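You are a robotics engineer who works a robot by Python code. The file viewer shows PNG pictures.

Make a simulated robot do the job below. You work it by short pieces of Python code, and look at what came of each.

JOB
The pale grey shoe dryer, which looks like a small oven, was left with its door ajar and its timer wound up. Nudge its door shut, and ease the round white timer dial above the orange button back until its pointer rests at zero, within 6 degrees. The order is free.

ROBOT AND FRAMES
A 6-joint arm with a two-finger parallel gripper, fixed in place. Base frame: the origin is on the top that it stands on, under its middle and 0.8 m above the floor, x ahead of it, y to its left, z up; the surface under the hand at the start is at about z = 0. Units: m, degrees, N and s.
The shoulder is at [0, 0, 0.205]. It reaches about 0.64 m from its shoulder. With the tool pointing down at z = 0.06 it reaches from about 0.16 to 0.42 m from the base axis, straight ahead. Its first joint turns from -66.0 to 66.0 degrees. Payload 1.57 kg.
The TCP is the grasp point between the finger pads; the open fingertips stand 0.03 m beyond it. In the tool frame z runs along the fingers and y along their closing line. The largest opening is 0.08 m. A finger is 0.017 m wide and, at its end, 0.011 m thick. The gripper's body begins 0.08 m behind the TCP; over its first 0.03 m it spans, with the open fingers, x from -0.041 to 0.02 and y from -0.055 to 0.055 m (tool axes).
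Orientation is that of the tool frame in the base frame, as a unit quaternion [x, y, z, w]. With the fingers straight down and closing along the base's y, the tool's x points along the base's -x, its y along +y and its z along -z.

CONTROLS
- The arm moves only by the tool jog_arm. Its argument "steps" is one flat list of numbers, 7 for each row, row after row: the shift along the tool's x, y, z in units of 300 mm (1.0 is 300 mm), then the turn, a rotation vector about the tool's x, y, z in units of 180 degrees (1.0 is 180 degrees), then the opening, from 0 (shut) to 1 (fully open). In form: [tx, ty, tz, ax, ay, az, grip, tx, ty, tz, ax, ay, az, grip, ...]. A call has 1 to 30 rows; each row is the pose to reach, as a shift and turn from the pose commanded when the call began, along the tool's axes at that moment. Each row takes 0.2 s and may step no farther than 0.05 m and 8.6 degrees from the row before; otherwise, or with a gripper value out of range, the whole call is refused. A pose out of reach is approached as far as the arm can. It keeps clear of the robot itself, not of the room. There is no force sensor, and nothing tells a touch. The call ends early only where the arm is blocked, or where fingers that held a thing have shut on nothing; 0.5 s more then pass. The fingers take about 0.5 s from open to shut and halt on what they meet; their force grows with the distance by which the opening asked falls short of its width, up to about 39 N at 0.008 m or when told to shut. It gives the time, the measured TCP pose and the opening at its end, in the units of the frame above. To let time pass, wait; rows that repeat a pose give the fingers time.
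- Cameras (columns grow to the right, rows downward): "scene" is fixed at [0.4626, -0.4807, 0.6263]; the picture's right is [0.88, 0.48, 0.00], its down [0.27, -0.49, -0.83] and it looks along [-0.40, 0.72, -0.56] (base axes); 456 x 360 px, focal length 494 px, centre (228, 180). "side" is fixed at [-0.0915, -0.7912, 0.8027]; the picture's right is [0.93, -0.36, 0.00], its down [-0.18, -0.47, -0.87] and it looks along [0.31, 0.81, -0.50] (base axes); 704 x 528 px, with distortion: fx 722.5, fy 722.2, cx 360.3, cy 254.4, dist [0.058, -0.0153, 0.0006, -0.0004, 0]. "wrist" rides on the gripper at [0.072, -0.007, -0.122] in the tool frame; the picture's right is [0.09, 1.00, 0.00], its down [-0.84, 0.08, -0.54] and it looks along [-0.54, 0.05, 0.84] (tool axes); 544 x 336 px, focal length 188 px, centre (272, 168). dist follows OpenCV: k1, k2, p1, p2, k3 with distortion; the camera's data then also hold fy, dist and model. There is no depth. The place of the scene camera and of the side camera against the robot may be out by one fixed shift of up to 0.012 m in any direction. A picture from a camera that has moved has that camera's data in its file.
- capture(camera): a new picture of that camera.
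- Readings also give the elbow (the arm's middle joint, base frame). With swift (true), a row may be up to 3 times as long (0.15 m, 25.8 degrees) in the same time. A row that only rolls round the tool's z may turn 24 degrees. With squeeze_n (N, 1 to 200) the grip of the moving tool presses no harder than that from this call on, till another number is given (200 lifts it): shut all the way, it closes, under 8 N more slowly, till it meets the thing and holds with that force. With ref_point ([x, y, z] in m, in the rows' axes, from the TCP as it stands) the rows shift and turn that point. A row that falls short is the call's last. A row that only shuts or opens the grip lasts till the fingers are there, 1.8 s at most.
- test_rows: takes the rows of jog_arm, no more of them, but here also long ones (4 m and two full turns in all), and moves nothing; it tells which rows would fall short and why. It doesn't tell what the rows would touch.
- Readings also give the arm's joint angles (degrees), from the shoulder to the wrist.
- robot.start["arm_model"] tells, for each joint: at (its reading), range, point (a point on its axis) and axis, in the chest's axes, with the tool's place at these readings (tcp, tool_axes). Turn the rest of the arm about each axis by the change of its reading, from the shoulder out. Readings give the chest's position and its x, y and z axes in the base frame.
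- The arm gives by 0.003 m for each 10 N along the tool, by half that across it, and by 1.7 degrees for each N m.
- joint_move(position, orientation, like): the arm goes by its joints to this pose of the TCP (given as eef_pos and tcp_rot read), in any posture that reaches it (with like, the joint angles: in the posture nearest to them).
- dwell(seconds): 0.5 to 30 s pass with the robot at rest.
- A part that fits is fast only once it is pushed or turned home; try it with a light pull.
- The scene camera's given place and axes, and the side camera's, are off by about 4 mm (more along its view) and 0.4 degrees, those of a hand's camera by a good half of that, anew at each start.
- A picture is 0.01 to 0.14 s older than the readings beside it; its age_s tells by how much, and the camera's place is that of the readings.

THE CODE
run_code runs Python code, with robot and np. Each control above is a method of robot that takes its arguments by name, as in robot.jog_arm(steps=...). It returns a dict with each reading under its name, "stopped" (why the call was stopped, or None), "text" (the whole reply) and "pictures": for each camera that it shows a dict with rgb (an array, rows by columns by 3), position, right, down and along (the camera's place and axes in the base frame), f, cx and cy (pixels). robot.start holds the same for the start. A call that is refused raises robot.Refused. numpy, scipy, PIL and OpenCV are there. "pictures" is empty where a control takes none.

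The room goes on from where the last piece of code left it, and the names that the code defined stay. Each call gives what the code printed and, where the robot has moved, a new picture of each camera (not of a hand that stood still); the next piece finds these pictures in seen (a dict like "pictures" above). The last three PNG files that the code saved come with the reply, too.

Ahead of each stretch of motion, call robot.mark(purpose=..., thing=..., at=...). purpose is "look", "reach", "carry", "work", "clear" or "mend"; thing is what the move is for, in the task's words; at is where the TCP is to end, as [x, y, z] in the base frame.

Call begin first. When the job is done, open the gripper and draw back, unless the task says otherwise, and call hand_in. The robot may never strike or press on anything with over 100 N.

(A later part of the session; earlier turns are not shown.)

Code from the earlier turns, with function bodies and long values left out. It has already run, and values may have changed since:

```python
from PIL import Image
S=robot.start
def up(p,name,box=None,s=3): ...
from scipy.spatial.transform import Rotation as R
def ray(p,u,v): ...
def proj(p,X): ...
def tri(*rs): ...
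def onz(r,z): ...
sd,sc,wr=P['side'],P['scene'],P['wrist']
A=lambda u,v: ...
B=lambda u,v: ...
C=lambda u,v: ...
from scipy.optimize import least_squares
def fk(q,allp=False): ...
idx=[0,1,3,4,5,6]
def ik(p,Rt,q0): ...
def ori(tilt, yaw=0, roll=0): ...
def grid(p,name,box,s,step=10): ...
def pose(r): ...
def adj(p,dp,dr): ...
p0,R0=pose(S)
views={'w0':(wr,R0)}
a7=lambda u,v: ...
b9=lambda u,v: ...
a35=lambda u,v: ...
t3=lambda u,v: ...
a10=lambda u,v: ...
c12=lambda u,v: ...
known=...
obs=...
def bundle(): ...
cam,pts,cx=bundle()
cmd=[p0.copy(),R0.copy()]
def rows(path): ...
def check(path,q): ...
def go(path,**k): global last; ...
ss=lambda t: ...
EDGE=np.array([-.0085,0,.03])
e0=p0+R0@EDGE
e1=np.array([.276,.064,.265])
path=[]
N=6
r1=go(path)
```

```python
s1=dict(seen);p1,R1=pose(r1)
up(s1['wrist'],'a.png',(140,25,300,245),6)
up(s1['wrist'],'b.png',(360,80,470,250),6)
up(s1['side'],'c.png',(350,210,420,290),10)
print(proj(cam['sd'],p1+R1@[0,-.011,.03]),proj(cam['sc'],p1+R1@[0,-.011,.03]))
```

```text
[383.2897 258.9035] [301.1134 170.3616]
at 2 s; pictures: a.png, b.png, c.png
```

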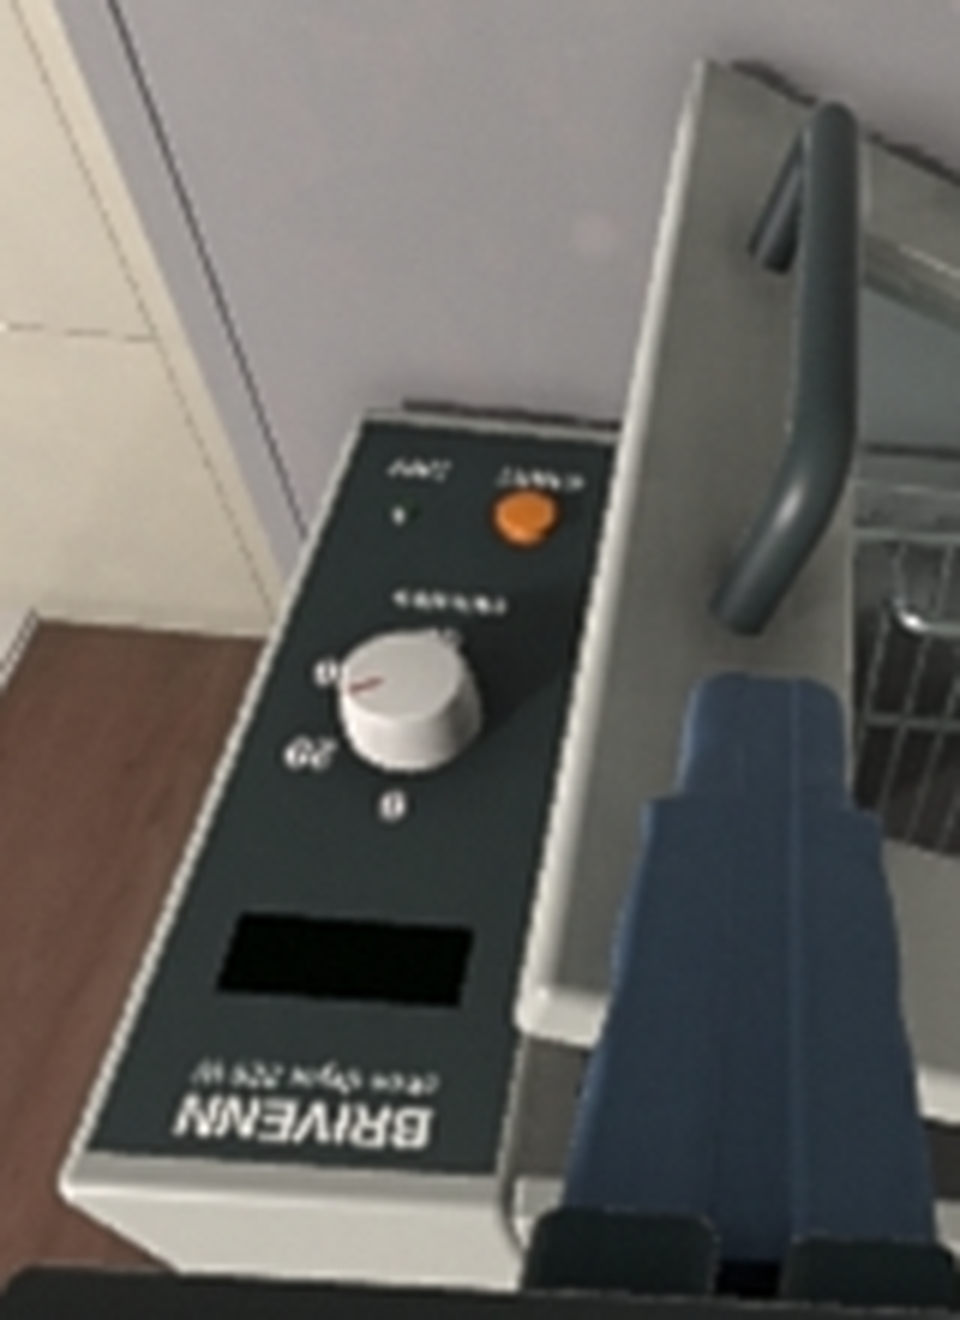

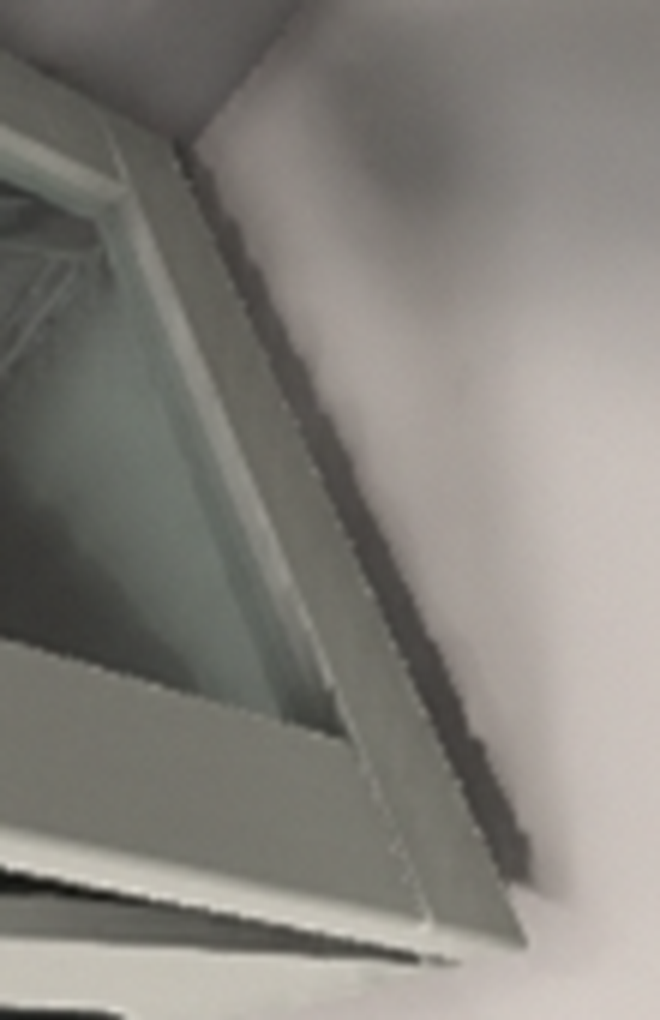

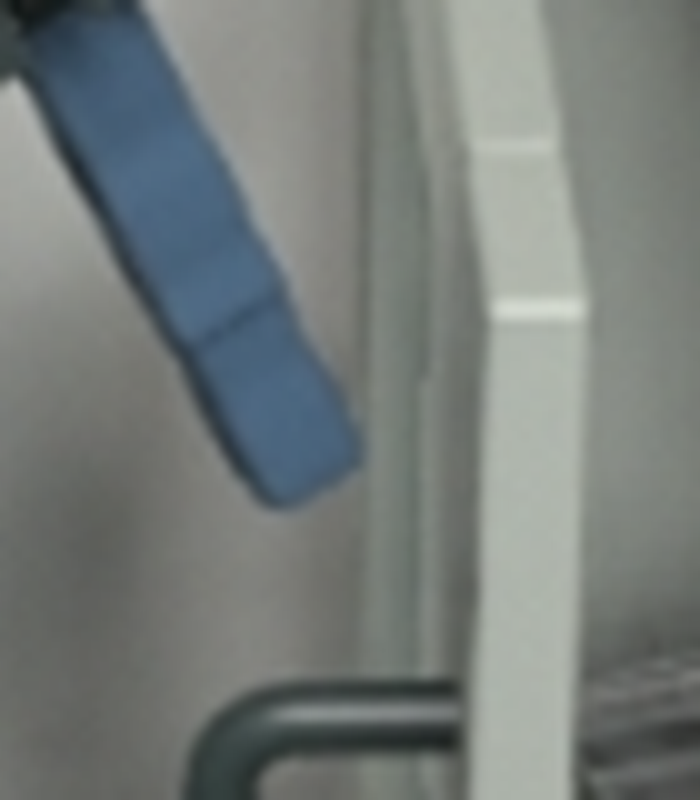

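```python
views['w1']=(s1['wrist'],R1)
d6=lambda u,v:(140+u/6,25+v/6); e6=lambda u,v:(360+u/6,80+v/6)
known.append(('sd',p1+R1@[0,-.011,.03],(350+32.4,210+49.3)))
obs['dto'].append(('w1',d6(533,990)));obs['dti'].append(('w1',d6(517,1032)))
obs['dho'].append(('w1',e6(527,945)));obs['dbo'].append(('w1',d6(701,58)))
obs['btr'].append(('w1',d6(62,1187)));obs['dial'].append(('w1',d6(403,675)))
obs['btn'].append(('w1',d6(527,512)));obs['zero'].append(('w1',d6(393,805)));obs['spot'].append(('w1',d6(597,235)))
obs['disp1']=[('sd',a35(513,562)),('w1',d6(460,1005))]
obs['disp2']=[('sd',a35(588,632)),('w1',d6(216,990))]
obs['disp3']=[('sd',a35(583,680)),('w1',d6(243,912))]
obs['disp4']=[('sd',a35(508,606)),('w1',d6(474,929))]
obs['20']=[('sd',a10(418,383)),('w1',d6(310,753))]
cam,pts,cx=bundle()
def onx(r,x):
    o,d=r;return o+d*(x-o[0])/d[0]
xf=pts['dial'][0]
a=onx(ray(cam['w1'],*d6(383,681)),xf);b=onx(ray(cam['w1'],*d6(349,691)),xf);c=onx(ray(cam['w1'],*d6(403,675)),xf)
print(a,b,c,np.degrees(np.arctan2(-(b-a)[1],(b-a)[2])),np.degrees(np.arctan2(-(b-c)[1],(b-c)[2])))
```

```text
cost 22.872346660655516 61 max 2.435644509298006
[[-0.002  -0.0041  0.0023]
 [ 0.0039  0.0022 -0.0015]
 [-0.0818  0.0097  0.0959]
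 [-0.0045 -0.0035  0.0023]
 [ 0.0415 -0.0085  0.3438]
 [ 0.0026  0.0051  0.0013]
 [ 0.0082  0.159   0.1015]]
dto [0.2854 0.0348 0.298 ] [0.0008 0.0007 0.0007]
dti [0.2989 0.0309 0.2984] [0.0008 0.0008 0.0007]
dso [0.303  0.0817 0.2988] [0.0008 0.002  0.0013]
dsi [0.3154 0.0772 0.2989] [0.0009 0.002  0.0013]
dho [0.3915 0.3286 0.2971] [0.0016 0.0023 0.0012]
btl [0.4074 0.3235 0.2987] [0.0016 0.0024 0.0014]
dbo [0.2861 0.0345 0.0097] [0.0011 0.0011 0.0016]
btr [ 0.4116 -0.0873  0.2974] [0.0011 0.0012 0.001 ]
bts [0.4108 0.0132 0.2989] [0.0011 0.002  0.0015]
dial [ 0.3912 -0.0365  0.1539] [0.0013 0.0011 0.0013]
btn [ 0.4059 -0.0185  0.0648] [0.0015 0.0012 0.0017]
zero [ 0.4098 -0.0369  0.1863] [0.0014 0.0011 0.0012]
stain [0.0784 0.1485 0.0001] [0.0033 0.0043 0.002 ]
spot [ 0.3448 -0.0004  0.0001] [0.0012 0.0012 0.0014]
disp1 [ 0.4102 -0.0062  0.2455] [0.0014 0.0011 0.0011]
disp2 [ 0.4096 -0.0672  0.247 ] [0.0013 0.0012 0.0011]
disp3 [ 0.4099 -0.0674  0.2239] [0.0013 0.0012 0.0012]
disp4 [ 0.4097 -0.0067  0.2237] [0.0014 0.0011 0.0012]
20 [ 0.4099 -0.0641  0.1706] [0.0014 0.0012 0.0013]
[ 0.3912 -0.0424  0.1565] [ 0.3912 -0.0507  0.1611] [ 0.3912 -0.0374  0.1536] 60.774375409316825 60.61534310378695
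at 2 s; pictures: none, as the robot has not moved
```

```python
H=np.array([.400,.325])
def arc(deg):
    a=-np.radians(deg);v=np.array([.3955,.039])-H
    return np.r_[H+np.array([[np.cos(a),-np.sin(a)],[np.sin(a),np.cos(a)]])@v,.265]
path=[]
angs=[23.6,22,20.2,18.3,16.2,14,11.7,9.4,7.2,5.2,3.5,2.1,1.1,.4,0]
for a in angs:
    Rt=ori(45+20*a/24.6);path.append((arc(a)-Rt@EDGE,Rt,0))
print(arc(24.6))
check(path,r1['joint angles'])
robot.mark(purpose='work',thing='shoe dryer door',at=path[-1][0].tolist())
r2=go(path)
```

```text
[0.2769 0.0668 0.265 ]
[0.2607 0.0647 0.2883] tip [0.2737 0.0647 0.2613] [-34. -10.  95. -15.  73.  35.] 0.0 step 0.005 0.8 0
[0.2675 0.0615 0.2878] tip [0.2811 0.0615 0.2611] [-32.  -9.  96. -15.  71.  34.] 0.0 step 0.008 1.3 0
[0.2752 0.0581 0.2873] tip [0.2896 0.0581 0.2609] [-31.  -9.  97. -15.  68.  34.] 0.0 step 0.008 1.5 0
[0.2835 0.0549 0.2867] tip [0.2986 0.0549 0.2607] [-29.  -9.  98. -16.  65.  33.] 0.0 step 0.009 1.5 0
[0.2928 0.0516 0.286 ] tip [0.3087 0.0516 0.2605] [-28.  -8.  98. -16.  62.  32.] 0.0 step 0.01 1.7 0
[0.3028 0.0486 0.2853] tip [0.3194 0.0486 0.2603] [-26.  -8.  99. -17.  59.  31.] 0.0 step 0.01 1.8 0
[0.3133 0.0459 0.2845] tip [0.3307 0.0459 0.2601] [-25.  -7. 100. -17.  56.  31.] 0.0 step 0.011 1.9 0
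[0.3239 0.0436 0.2837] tip [0.3421 0.0436 0.2598] [-24.  -6. 100. -18.  52.  31.] 0.0 step 0.011 1.9 0
[0.3342 0.0418 0.2829] tip [0.3531 0.0418 0.2596] [-23.  -5. 101. -19.  49.  31.] 0.0 step 0.01 1.8 0
[0.3436 0.0406 0.2822] tip [0.3632 0.0406 0.2594] [-22.  -4. 102. -20.  45.  31.] 0.0 step 0.01 1.6 0
[0.3516 0.0398 0.2815] tip [0.3717 0.0398 0.2593] [-21.  -3. 102. -21.  43.  32.] 0.0 step 0.008 1.4 0
[0.3583 0.0394 0.281 ] tip [0.3788 0.0394 0.2592] [-21.  -2. 102. -22.  41.  32.] 0.0 step 0.007 1.1 0
[0.363  0.0391 0.2806] tip [0.3839 0.0391 0.2591] [-20.  -2. 102. -22.  39.  33.] 0.0 step 0.005 0.8 0
[0.3664 0.039  0.2804] tip [0.3875 0.039  0.259 ] [-20.  -1. 102. -23.  38.  33.] 0.0 step 0.003 0.6 0
[0.3683 0.039  0.2802] tip [0.3895 0.039  0.259 ] [-20.  -1. 103. -23.  37.  33.] 0.0 step 0.002 0.3 0
every row is in reach
clock: 4.8
eef_pos: [0.3645, 0.0375, 0.2798]
tcp_rot: [0.001, 0.926, -0.001, 0.377]
width: 0.0
joint angles: [-19.8, -1.2, 0.0, 102.3, -22.6, 38.6, 32.6]
elbow: [0.0176, 0.0041, 0.432]
joints allow a turn about the tool's z of: [140.0, -200.0]
chest position: [0.0002, -0.0005, 0.2046]
chest axes: [[1.0, 0.0, 0.0001], [0.0, 1.0, 0.0], [-0.0001, 0.0, 1.0]]
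stopped None err [-0.0038 -0.0015 -0.0004] [-0.062   0.6948 -0.1498]
at 5 s; pictures: scene, wrist, side
```

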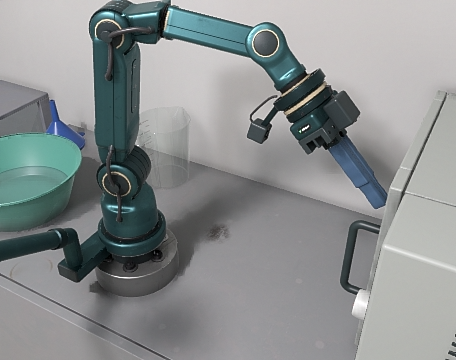

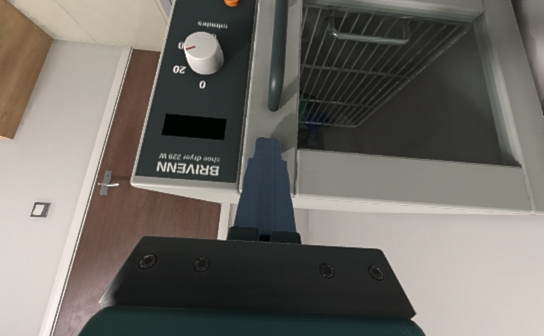

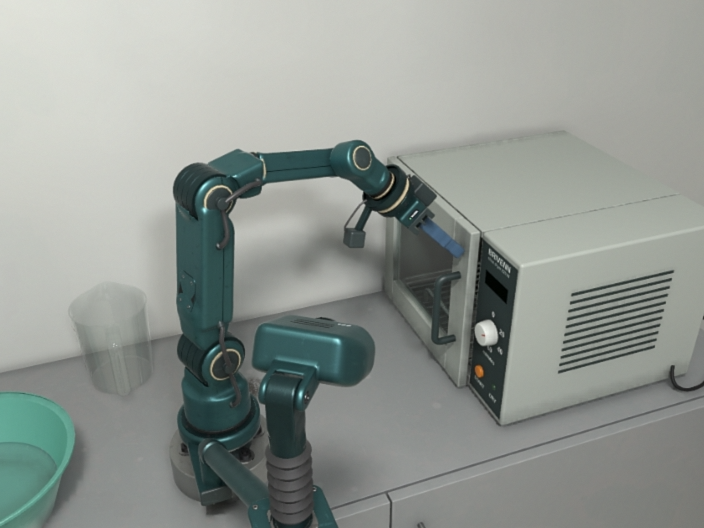

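```python
s2=dict(seen);p2,R2=pose(r2)
print(p2+R2@EDGE)
up(s2['side'],'a.png',(375,145,525,275),8)
up(s2['scene'],'b.png',(356,80,456,260),7)
up(s2['wrist'],'c.png',(125,0,305,210),6)
```

```text
[0.3915 0.0374 0.2643]
at 5 s; pictures: a.png, b.png, c.png
```

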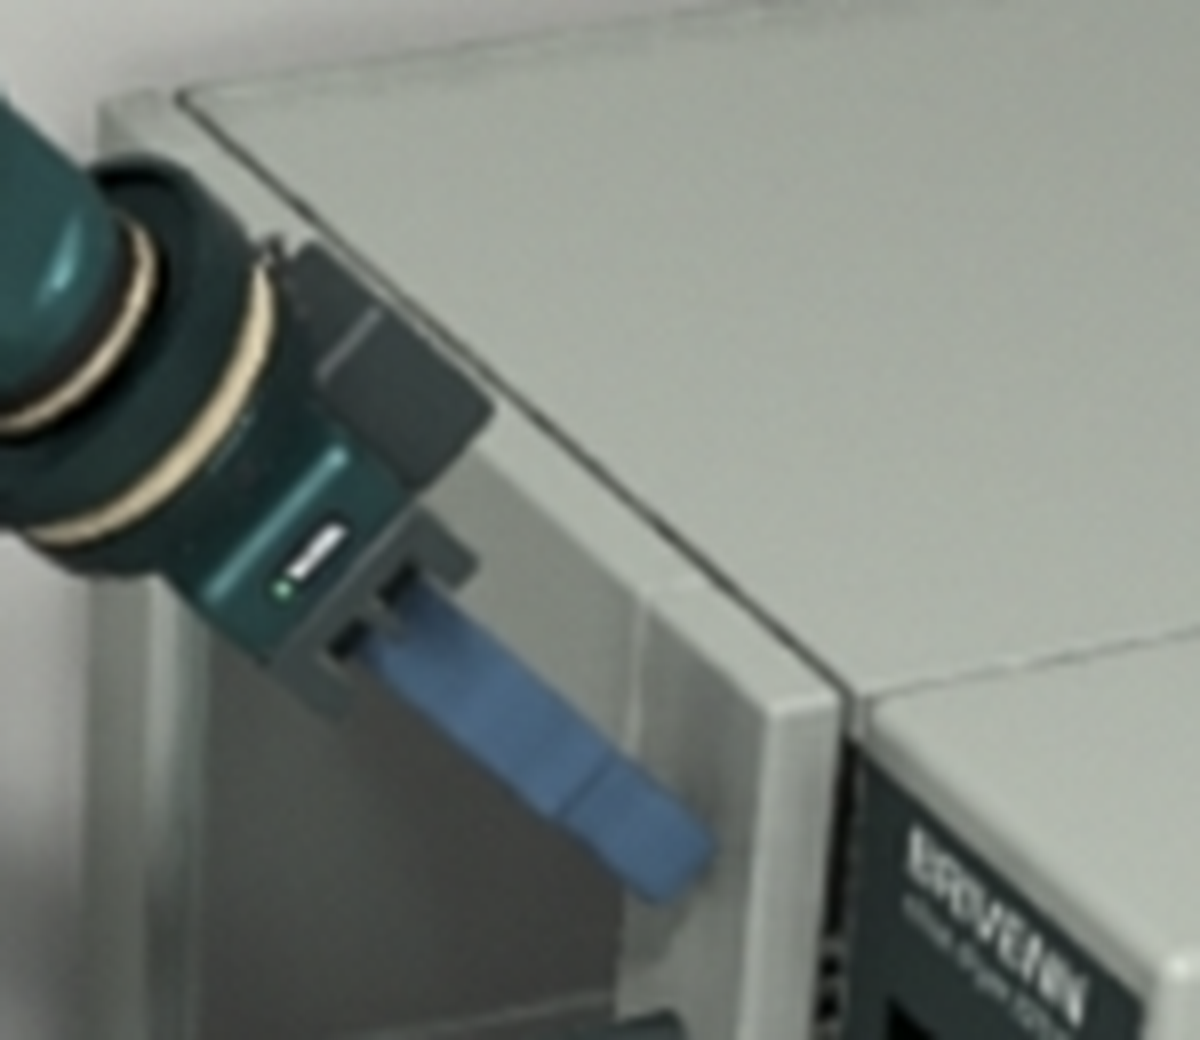

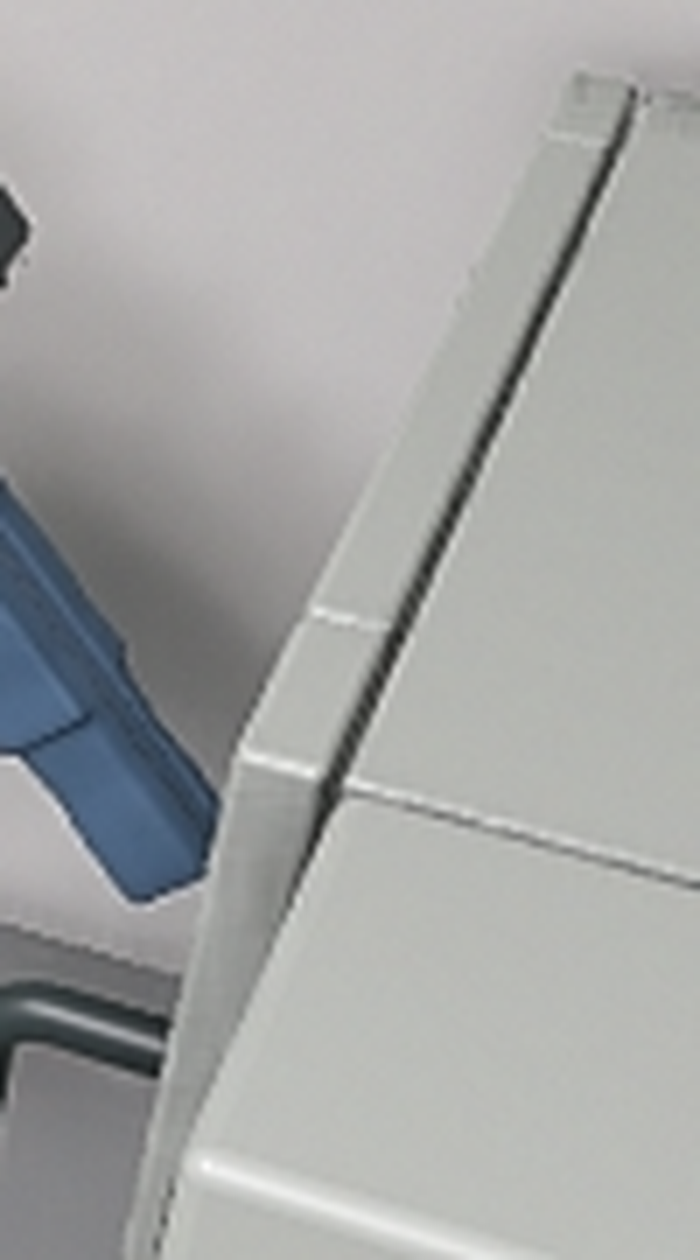

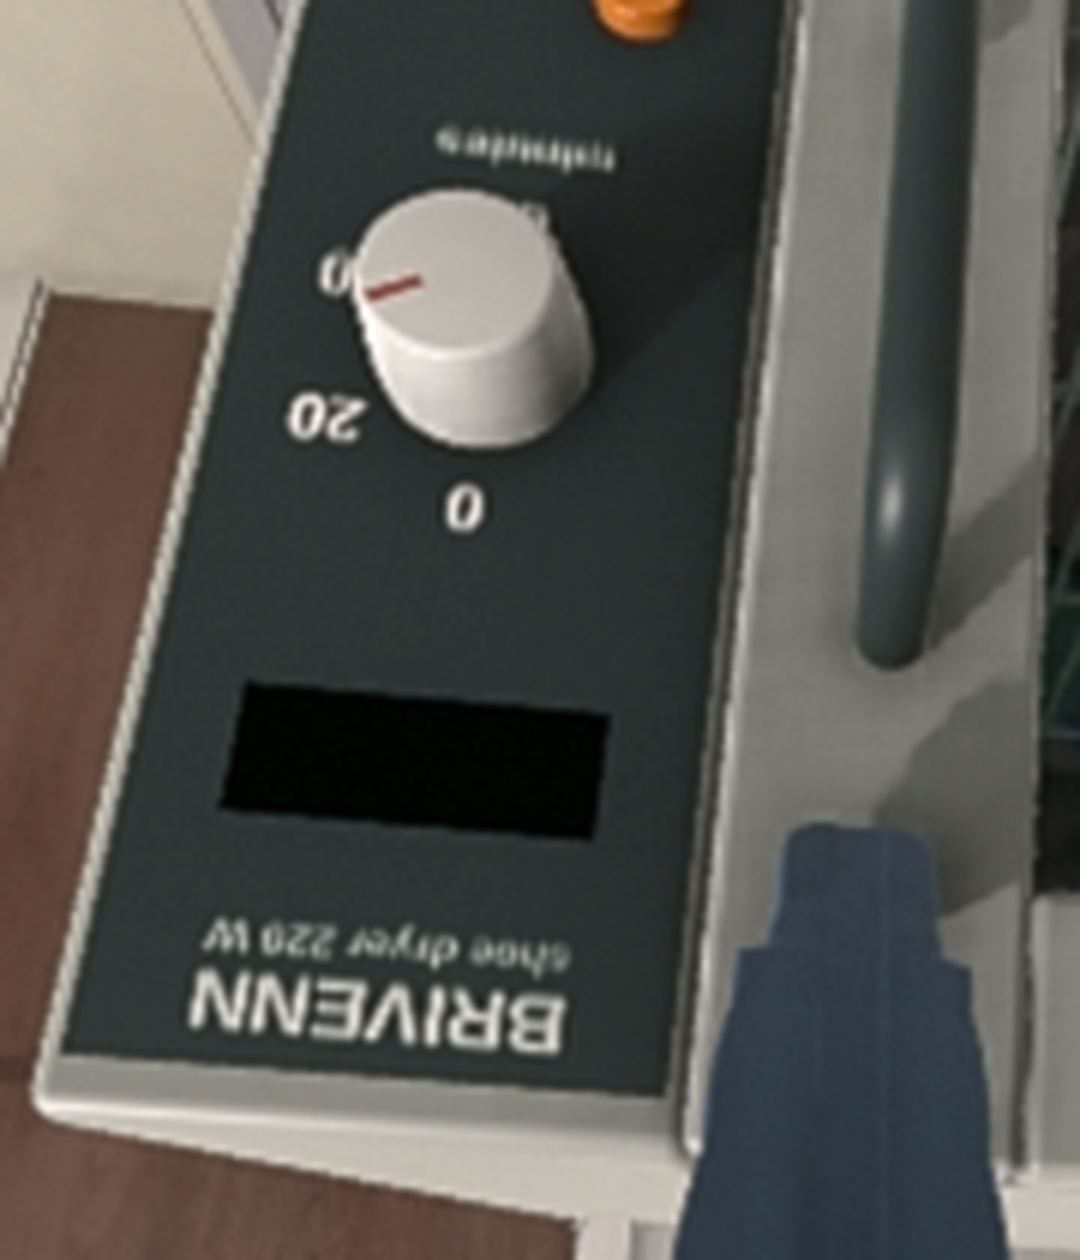

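```python
from scipy.ndimage import map_coordinates
def samp(c,rgb,X):
    uv=np.array([proj(c,x) for x in X.reshape(-1,3)])-.5
    return np.stack([map_coordinates(rgb[...,k].astype(float),[uv[:,1],uv[:,0]],order=3,mode='nearest') for k in range(3)],-1).reshape(X.shape)
def gap(s,name):
    xs=np.arange(.380,.425,.00025);ys=np.arange(.335,-.02,-.002)
    X=np.array([[[x,y,.2988] for x in xs] for y in ys])
    ims=[]
    for c,n in(('sc','scene'),('sd','side')):
        im=samp(cam[c],s[n]['rgb'],X);ims.append(im);g=im.mean(-1)
        for y0 in(.30,.26,.22,.18,.14,.10,.04):
            pr=g[(abs(ys-y0)<.016)].mean(0);m=(xs>.399)&(xs<.418);base=np.median(pr[xs>.417])
            d=np.clip(base-pr[m]-4,0,None)
            print(n,y0,'dark width mm',round(((base-pr[m]).sum()*.25/base),2),'centre',round((d*xs[m]).sum()/max(d.sum(),1e-6),4),'min',round(pr[m].min()))
    Image.fromarray(np.clip(np.hstack(ims),0,255).astype('uint8')).resize((1080,890),Image.BICUBIC).save(name)
gap(s2,'a.png')
d=np.abs(s2['side']['rgb'].astype(int)-sd['rgb'].astype(int)).sum(-1)
Image.fromarray(np.clip(d*2,0,255).astype('uint8')).save('b.png')
```

```text
scene 0.3 dark width mm 1.41 centre 0.4073 min 71
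scene 0.26 dark width mm 1.82 centre 0.4076 min 49
scene 0.22 dark width mm 1.97 centre 0.4077 min 51
scene 0.18 dark width mm 1.88 centre 0.4078 min 49
scene 0.14 dark width mm 1.87 centre 0.4078 min 55
scene 0.1 dark width mm 1.86 centre 0.4078 min 52
scene 0.04 dark width mm 1.91 centre 0.4079 min 59
side 0.3 dark width mm 2.0 centre 0.4067 min 94
side 0.26 dark width mm 1.72 centre 0.4069 min 94
side 0.22 dark width mm 3.89 centre 0.4032 min 60
side 0.18 dark width mm 4.55 centre 0.4037 min 61
side 0.14 dark width mm 2.24 centre 0.4064 min 97
side 0.1 dark width mm 1.61 centre 0.4084 min 97
side 0.04 dark width mm 1.65 centre 0.409 min 97
at 5 s; pictures: a.png, b.png
```

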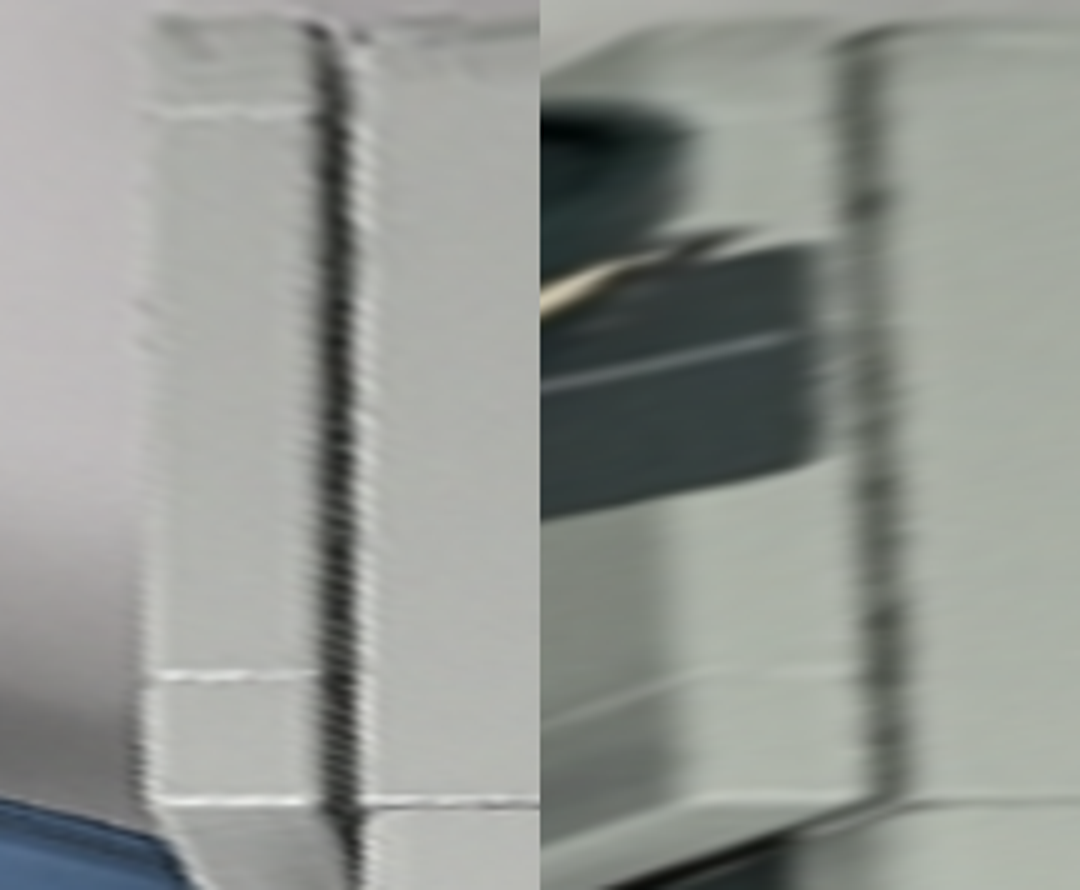

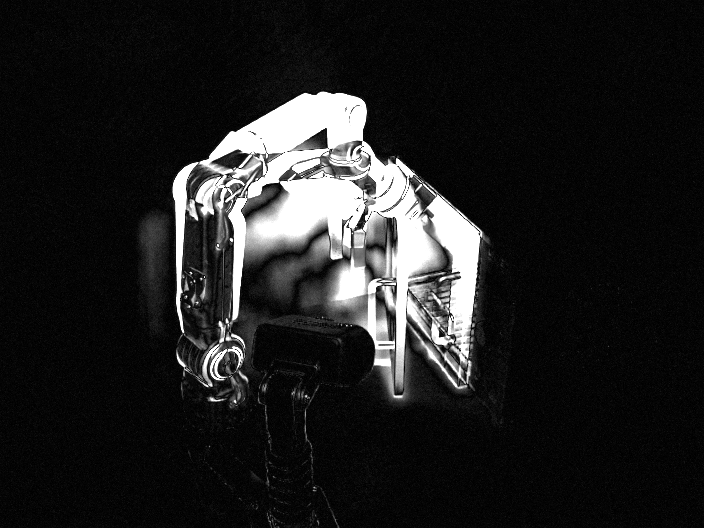

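```python
views['w2']=(s2['wrist'],R2)
f6=lambda u,v:(125+u/6,v/6)
for n,uv in dict(dial=(457,270),zero=(464,508),disp1=(593,840),disp2=(219,808),disp3=(247,681),disp4=(611,715),btr=(40,1105)).items():obs[n].append(('w2',f6(*uv)))
obs['20'].append(('w2',f6(327,417)))
cam,pts,cx=bundle()
def rect(c,rgb,x,yc,zc,h=.045,n=300):
    t=(np.arange(n)+.5)/n*2*h-h
    X=np.array([[[x,yc-a,zc-b] for a in t] for b in t])
    return np.clip(samp(c,rgb,X),0,255),X
def pointer(c,rgb,x,yc,zc):
    im,X=rect(c,rgb,x,yc,zc,.02,120)
    w=np.clip(im[...,0]-(im[...,1]+im[...,2])/2-22,0,None)
    Y=X[...,1:].reshape(-1,2);w=w.ravel();m=(Y*w[:,None]).sum(0)/w.sum()
    ev,V=np.linalg.eigh(((Y-m).T*w)@(Y-m));v=V[:,1]*np.sign(V[:,1]@(m-[yc,zc]))
    return m,np.degrees(np.arctan2(-v[0],v[1])),np.degrees(np.arctan2(-(m[0]-yc),m[1]-zc))
D=pts['dial']
print(pointer(cam['w2'],s2['wrist']['rgb'],*D),pointer(cam['w1'],s1['wrist']['rgb'],*D))
i1,_=rect(cam['w2'],s2['wrist']['rgb'],*D);i2,_=rect(cam['w2'],s2['wrist']['rgb'],pts['zero'][0],D[1],D[2])
Image.fromarray(np.hstack([i1,i2]).astype('uint8')).resize((1800,900),Image.BICUBIC).save('a.png')
```

```text
cost 26.972270918247894 77 max 2.459646474694542
[[-0.0009 -0.0038  0.0026]
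 [ 0.0038  0.0019 -0.0016]
 [-0.0947  0.0089  0.1647]
 [-0.004  -0.0032  0.0025]
 [ 0.0169 -0.0144  0.4981]
 [ 0.0022  0.0045  0.0015]
 [-0.1167  0.2185 -0.0659]]
dto [0.2855 0.0349 0.298 ] [0.0007 0.0007 0.0007]
dti [0.299  0.031  0.2984] [0.0008 0.0008 0.0007]
dso [0.303  0.0821 0.2987] [0.0008 0.002  0.0013]
dsi [0.3154 0.0776 0.2988] [0.0008 0.002  0.0013]
dho [0.391  0.3289 0.2971] [0.0015 0.0021 0.0012]
btl [0.4069 0.3237 0.2988] [0.0016 0.0022 0.0013]
dbo [0.2863 0.0349 0.0094] [0.001  0.0011 0.0016]
btr [ 0.4123 -0.086   0.297 ] [0.001  0.0009 0.0007]
bts [0.411  0.014  0.2988] [0.0011 0.0019 0.0014]
dial [ 0.3912 -0.0361  0.1537] [0.0011 0.0008 0.0011]
btn [ 0.4062 -0.0177  0.0645] [0.0014 0.0011 0.0016]
zero [ 0.4101 -0.036   0.1858] [0.0012 0.0008 0.001 ]
stain [0.0782 0.1484 0.0001] [0.0033 0.0043 0.002 ]
spot [ 0.3451  0.0001 -0.0002] [0.0011 0.0011 0.0014]
disp1 [ 0.4105 -0.0056  0.2459] [0.0013 0.0008 0.0008]
disp2 [ 0.4098 -0.0666  0.2467] [0.0011 0.0009 0.0008]
disp3 [ 0.4101 -0.0667  0.2235] [0.0011 0.0009 0.0009]
disp4 [ 0.4102 -0.0055  0.2233] [0.0013 0.0008 0.0009]
20 [ 0.4104 -0.063   0.1698] [0.0011 0.0009 0.0011]
(array([-0.0462,  0.1586]), np.float64(60.54599713429952), np.float64(64.30493864636317)) (array([-0.0465,  0.1591]), np.float64(57.37635724647225), np.float64(62.64544450372831))
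at 5 s; pictures: a.png
```

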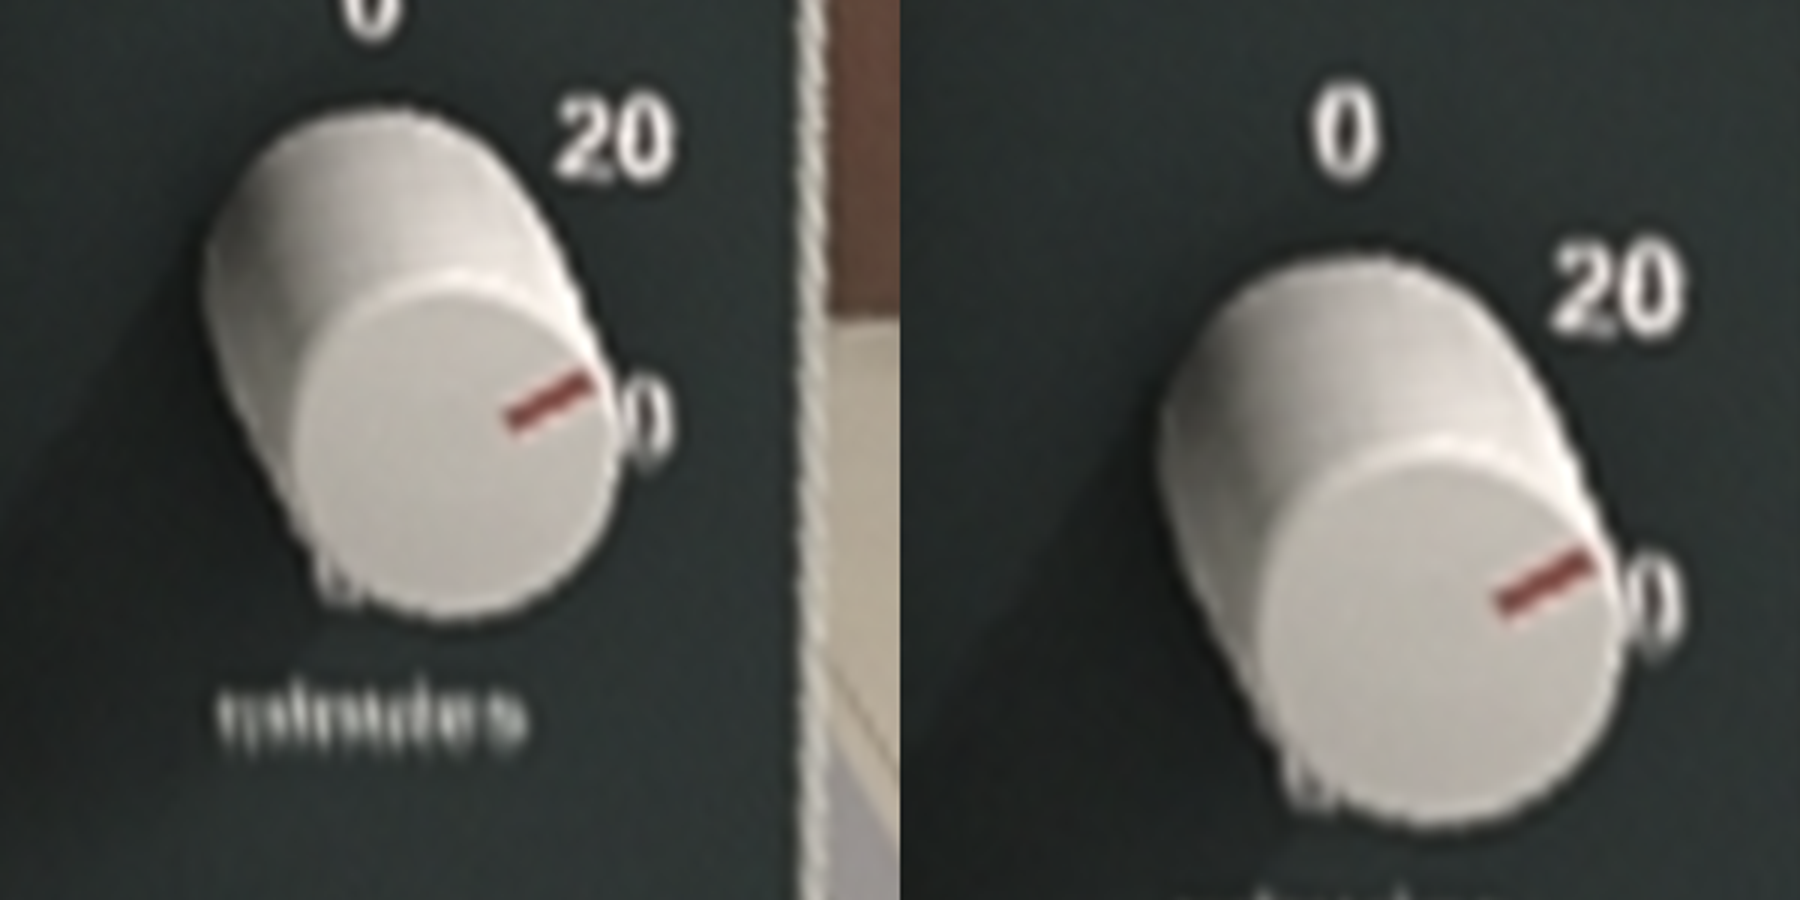

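```python
DC=np.array([.391,-.0363,.154]);TIP=np.array([0,0,.03])
ROLL0=20;TILT=23
Rg=ori(TILT,0,ROLL0)
def gp(tilt,roll,back=0):
    Rt=ori(tilt,0,roll)
    # the finger's middle line crosses the dial axis at x=.399; tip centre at x=.4035
    tip=np.array([.399,DC[1],DC[2]])+Rt[:,2]*(.0045/Rt[0,2]-back)
    return tip-Rt@TIP,Rt
qa,_=ik(cmd[0],cmd[1],r2['joint angles'])
pp,Rp=gp(27,ROLL0,.028)
qb,e=ik(pp,Rp,[14,9,0,145,-30,-42,33]);print(qb,e)
for ro in (20,0,-20,-42):print(ro,ik(*gp(TILT,ro),qb))
qm=(qa+qb)/2+np.array([4,-16,0,4,0,3,0])
path=[];N=12
for i in range(1,N+1):
    s=ss(i/N);q=(1-s)**2*qa+2*s*(1-s)*qm+s*s*qb
    p,Rt=fk(q);g=.72*ss((i-1)/8);path.append((p,Rt,g))
    fp=np.array([p+Rt@[a,b*(g*.04+.013),c] for a in(-.0085,.0085) for b in(-1,1) for c in np.arange(-.08,.031,.01)])
    dh=np.linalg.norm(fp-np.clip(fp,[.342,.032,.085],[.392,.046,.223]),axis=1).min()
    print(i,np.round(q)[idx],'handle clr',round(dh,3),'xmax',round(fp[:,0].max(),3))
check(path,qa)
for ro in(120,-150):
    ex=path+[(path[-1][0],path[-1][1]@R.from_euler('z',ro*k/8,degrees=True).as_matrix(),.72) for k in range(1,9)]
    print(ro,robot.test_rows(steps=rows(ex))['text'])
```

```text
[ 14.9597   8.2708   0.     147.     -34.1519 -42.6181  37.3805] 2.4947361965495145
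20 (array([  9.546 ,  17.8292,   0.    , 144.1825, -21.3122, -51.4782,
        28.5051]), np.float64(2.2725141968210232e-05))
0 (array([ -1.3197,  15.5287,   0.    , 141.9061,   1.7418, -44.4336,
        -0.7273]), np.float64(7.069581988075239e-05))
-20 (array([-10.4627,  17.1112,   0.    , 138.4394,  24.6816, -45.6559,
       -32.2859]), np.float64(0.0001224841579938269))
-42 (array([-18.1814,  23.1185,   0.    , 135.6566,  40.1984, -56.0907,
       -58.5072]), np.float64(0.0001349043838074438))
1 [-19.  -1. 104. -24.  36.  33.] handle clr 0.031 xmax 0.397
2 [-17.  -2. 106. -24.  32.  34.] handle clr 0.031 xmax 0.399
3 [-13.  -4. 111. -25.  26.  34.] handle clr 0.031 xmax 0.402
4 [ -9.  -5. 116. -26.  18.  34.] handle clr 0.031 xmax 0.405
5 [ -5.  -5. 121. -27.   9.  35.] handle clr 0.032 xmax 0.407
6 [ -0.  -4. 127. -29.  -1.  35.] handle clr 0.031 xmax 0.407
7 [  4.  -3. 132. -30. -11.  36.] handle clr 0.032 xmax 0.404
8 [  7.  -0. 137. -31. -21.  36.] handle clr 0.032 xmax 0.4
9 [ 11.   3. 141. -32. -29.  37.] handle clr 0.032 xmax 0.395
10 [ 13.   5. 144. -33. -36.  37.] handle clr 0.031 xmax 0.39
11 [ 14.   7. 146. -34. -41.  37.] handle clr 0.031 xmax 0.386
12 [ 15.   8. 147. -34. -43.  37.] handle clr 0.03 xmax 0.384
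[0.3691 0.0351 0.2804] tip [0.3906 0.0351 0.2595] [-19.  -1. 104. -24.  36.  33.] 0.0 step 0.004 0.8 0.0
[0.3711 0.0249 0.2804] tip [0.3933 0.0249 0.2602] [-17.  -2. 106. -24.  32.  34.] 0.0 step 0.01 2.2 0.03
[0.3734 0.0109 0.2789] tip [0.3965 0.0107 0.2598] [-13.  -4. 111. -25.  26.  34.] 0.0 step 0.014 3.0 0.11
[ 0.3751 -0.0044  0.2745] tip [ 0.3992 -0.0046  0.2566] [ -9.  -5. 116. -26.  18.  34.] 0.0 step 0.016 3.2 0.23
[ 0.3758 -0.0187  0.2661] tip [ 0.4007 -0.0187  0.2494] [ -5.  -5. 121. -27.   9.  35.] 0.0 step 0.017 3.1 0.36
[ 0.3751 -0.0304  0.2535] tip [ 0.4007 -0.0299  0.2378] [ -2.  -4. 124. -15.   1.  22.] 0.0 step 0.017 2.9 0.49
[ 0.3728 -0.0386  0.2376] tip [ 0.3988 -0.0374  0.2227] [  4.  -3. 132. -30. -11.  36.] 0.0 step 0.018 2.8 0.61
[ 0.3689 -0.0434  0.2201] tip [ 0.3953 -0.0412  0.2058] [  7.  -0. 137. -31. -21.  36.] 0.0 step 0.019 3.0 0.69
[ 0.364  -0.0454  0.2033] tip [ 0.3905 -0.0423  0.1896] [ 11.   3. 141. -32. -29.  37.] 0.0 step 0.018 3.2 0.72
[ 0.3591 -0.0456  0.1895] tip [ 0.3856 -0.0417  0.1762] [ 13.   5. 144. -33. -36.  37.] 0.0 step 0.015 3.0 0.72
[ 0.3553 -0.0452  0.1804] tip [ 0.3819 -0.0407  0.1673] [ 14.   7. 146. -34. -41.  37.] 0.0 step 0.01 2.2 0.72
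[ 0.3538 -0.0449  0.1771] tip [ 0.3804 -0.0402  0.1641] [ 15.   8. 147. -34. -43.  37.] 0.0 step 0.004 0.8 0.72
would fall short: row 7, 8, 9 (row 7: the arm can't take that pose from this posture; short by 0.015 m and 2.0 degrees; another posture of the arm reaches the last pose)
120 would fall short: row 7, 8, 9 (row 7: the arm can't take that pose from this posture; short by 0.015 m and 2.0 degrees; another posture of the arm reaches the last pose)
-150 would fall short: row 7, 8, 9, 16, 17, 18, 19, 20 (row 7: the arm can't take that pose from this posture; short by 0.015 m and 2.0 degrees; another posture of the arm reaches the last pose)
at 5 s; pictures: scene, wrist, side
```

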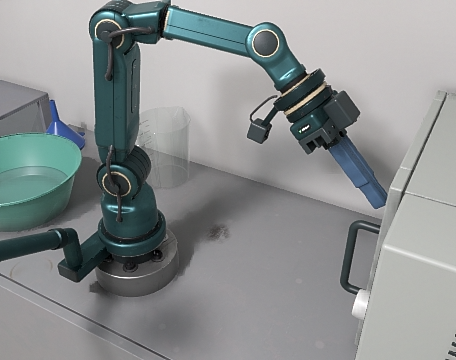

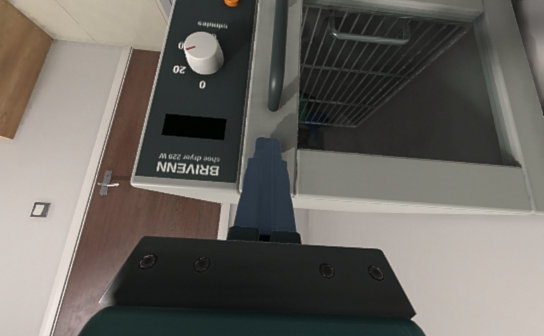

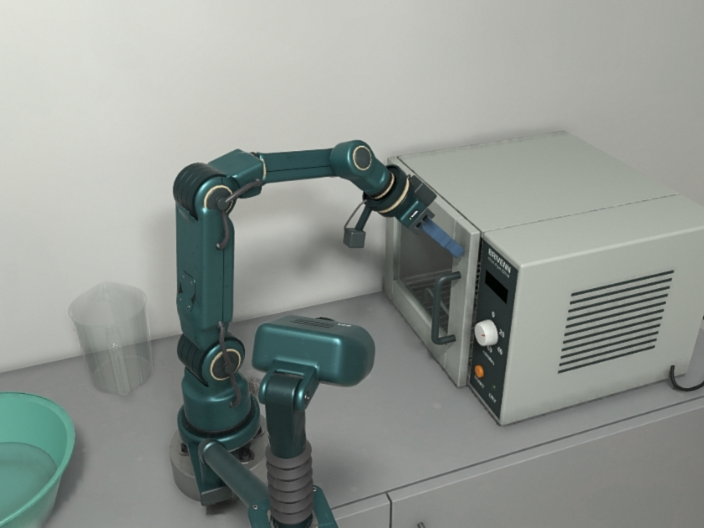

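```python
from scipy.interpolate import PchipInterpolator as PC
def solve(tip,tz,q4,qsum,q0):
    def full(x): return np.array([x[0],x[1],0,x[2],q4,x[3],qsum-q4])
    def f(x):
        p,Rt=fk(full(x));return np.r_[(p+Rt@TIP-tip)*1000,(Rt[2,2]-tz)*200]
    return full(least_squares(f,np.array(q0)[[0,1,3,5]]).x)
def sweep(roll0,N,show=False,ptilt=29,q4mid=None):
    pp,Rp=gp(ptilt,roll0,.028);qb,e=ik(pp,Rp,[5,9,0,145,-10,-42,10])
    ta=cmd[0]+cmd[1]@TIP;tb=pp+Rp@TIP
    c1=ta+[-.04,-.012,.005];c2=tb+[-.025,0,.05]
    path=[];q=qa;qs=[]
    for i in range(1,N+1):
        s=ss(i/N);tip=(1-s)**3*ta+3*s*(1-s)**2*c1+3*s*s*(1-s)*c2+s**3*tb
        q4=qa[4]+(qb[4]-qa[4])*s if q4mid is None else float(PC([0,.55,.75,1],[qa[4],q4mid,q4mid,qb[4]])(s))
        q=solve(tip,cmd[1][2,2]+(Rp[2,2]-cmd[1][2,2])*s,q4,(qa[4]+qa[6])*(1-s)+(qb[4]+qb[6])*s,q)
        p,Rt=fk(q);g=.72*ss((i/N-.12)/.6);path.append((p,Rt,g));qs.append(q)
        fp=np.array([p+Rt@[a,b*(g*.04+.013),c] for a in(-.0085,.0085) for b in(-1,1) for c in np.arange(-.08,.031,.01)])
        dh=np.linalg.norm(fp-np.clip(fp,[.342,.032,.085],[.392,.046,.223]),axis=1).min()
        if show:print(i,tip,np.round(q)[idx],'handle clr',round(dh,3),'xmax',round(fp[:,0].max(),3))
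    return path
for ro in(0,10,20):
    for N in(11,12,14):
        path=sweep(ro,N,show=(N==12));print(ro,N,robot.test_rows(steps=rows(path))['text'])
```

```text
0 11 every row is in reach
1 [0.3872 0.0382 0.2592] [-20.  -2. 104. -23.  36.  33.] handle clr 0.031 xmax 0.393
2 [0.3813 0.0355 0.2592] [-19.  -4. 107. -21.  34.  31.] handle clr 0.03 xmax 0.388
3 [0.3739 0.0301 0.2576] [-17.  -7. 111. -19.  30.  28.] handle clr 0.029 xmax 0.38
4 [0.3669 0.0213 0.2529] [-14. -10. 117. -17.  25.  24.] handle clr 0.024 xmax 0.374
5 [0.362  0.0098 0.2446] [-11. -12. 122. -14.  19.  20.] handle clr 0.016 xmax 0.369
6 [ 0.3599 -0.0032  0.2327] [ -7. -13. 128. -10.  12.  16.] handle clr 0.005 xmax 0.366
7 [ 0.3608 -0.0155  0.2182] [ -4. -12. 132.  -7.   4.  11.] handle clr 0.009 xmax 0.367
8 [ 0.3641 -0.0255  0.2028] [ -2.  -9. 136.  -4.  -5.   7.] handle clr 0.016 xmax 0.369
9 [ 0.3689 -0.0321  0.1882] [ -1.  -5. 139.  -1. -13.   4.] handle clr 0.022 xmax 0.373
10 [ 0.3738 -0.0353  0.1762] [ -1.  -1. 141.   1. -20.   1.] handle clr 0.025 xmax 0.378
11 [ 0.3776 -0.0362  0.168 ] [ -1.   2. 142.   2. -25.  -1.] handle clr 0.026 xmax 0.382
12 [ 0.379  -0.0363  0.1651] [ -1.   3. 142.   3. -26.  -2.] handle clr 0.026 xmax 0.383
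0 12 every row is in reach
0 14 every row is in reach
10 11 every row is in reach
1 [0.3872 0.0382 0.2592] [-20.  -2. 104. -23.  37.  33.] handle clr 0.031 xmax 0.393
2 [0.3813 0.0355 0.2592] [-19.  -4. 107. -23.  34.  33.] handle clr 0.03 xmax 0.387
3 [0.3739 0.0299 0.2576] [-18.  -7. 112. -23.  30.  32.] handle clr 0.029 xmax 0.38
4 [0.3669 0.021  0.2529] [-15. -10. 118. -23.  25.  31.] handle clr 0.024 xmax 0.373
5 [0.362  0.0092 0.2445] [-12. -13. 124. -22.  18.  30.] handle clr 0.016 xmax 0.368
6 [ 0.3599 -0.0041  0.2326] [ -8. -13. 131. -22.  10.  28.] handle clr 0.005 xmax 0.366
7 [ 0.3608 -0.0168  0.2181] [ -3. -12. 136. -22.   0.  27.] handle clr 0.01 xmax 0.366
8 [ 0.3641 -0.0271  0.2027] [  1.  -9. 140. -22. -10.  26.] handle clr 0.017 xmax 0.369
9 [ 0.3689 -0.0339  0.1881] [  4.  -4. 143. -21. -19.  25.] handle clr 0.023 xmax 0.374
10 [ 0.3738 -0.0372  0.176 ] [  6.   0. 144. -21. -26.  24.] handle clr 0.027 xmax 0.378
11 [ 0.3776 -0.0381  0.1679] [  7.   3. 145. -21. -31.  23.] handle clr 0.028 xmax 0.382
12 [ 0.379  -0.0382  0.1649] [  7.   5. 145. -21. -32.  23.] handle clr 0.028 xmax 0.383
10 12 every row is in reach
10 14 every row is in reach
20 11 every row is in reach
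1 [0.3872 0.0382 0.2592] [-20.  -2. 104. -24.  37.  33.] handle clr 0.031 xmax 0.393
2 [0.3813 0.0355 0.2592] [-19.  -4. 108. -24.  34.  34.] handle clr 0.03 xmax 0.387
3 [0.3739 0.0298 0.2575] [-18.  -8. 113. -26.  30.  34.] handle clr 0.028 xmax 0.38
4 [0.3669 0.0207 0.2528] [-16. -11. 120. -27.  24.  35.] handle clr 0.024 xmax 0.373
5 [0.362  0.0086 0.2443] [-12. -13. 127. -29.  17.  36.] handle clr 0.015 xmax 0.368
6 [ 0.3599 -0.005   0.2323] [ -7. -14. 133. -31.   7.  37.] handle clr 0.006 xmax 0.365
7 [ 0.3608 -0.0181  0.2178] [ -1. -12. 139. -33.  -4.  38.] handle clr 0.012 xmax 0.366
8 [ 0.3641 -0.0287  0.2023] [  5.  -8. 143. -34. -16.  39.] handle clr 0.019 xmax 0.369
9 [ 0.3689 -0.0356  0.1876] [ 10.  -3. 145. -36. -26.  39.] handle clr 0.025 xmax 0.374
10 [ 0.3738 -0.039   0.1755] [ 14.   2. 146. -37. -34.  40.] handle clr 0.029 xmax 0.378
11 [ 0.3776 -0.04    0.1674] [ 15.   6. 146. -38. -39.  40.] handle clr 0.03 xmax 0.382
12 [ 0.379  -0.0401  0.1644] [ 16.   7. 146. -38. -40.  41.] handle clr 0.03 xmax 0.383
20 12 would fall short: row 8, 9, 10 (row 8: the arm can't take that pose from this posture; short by 0.018 m and 3.0 degrees; another posture of the arm reaches the last pose)
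20 14 would fall short: row 9, 10, 11 (row 9: the arm can't take that pose from this posture; short by 0.015 m and 3.0 degrees; another posture of the arm reaches the last pose)
at 5 s; pictures: scene, wrist, side
```

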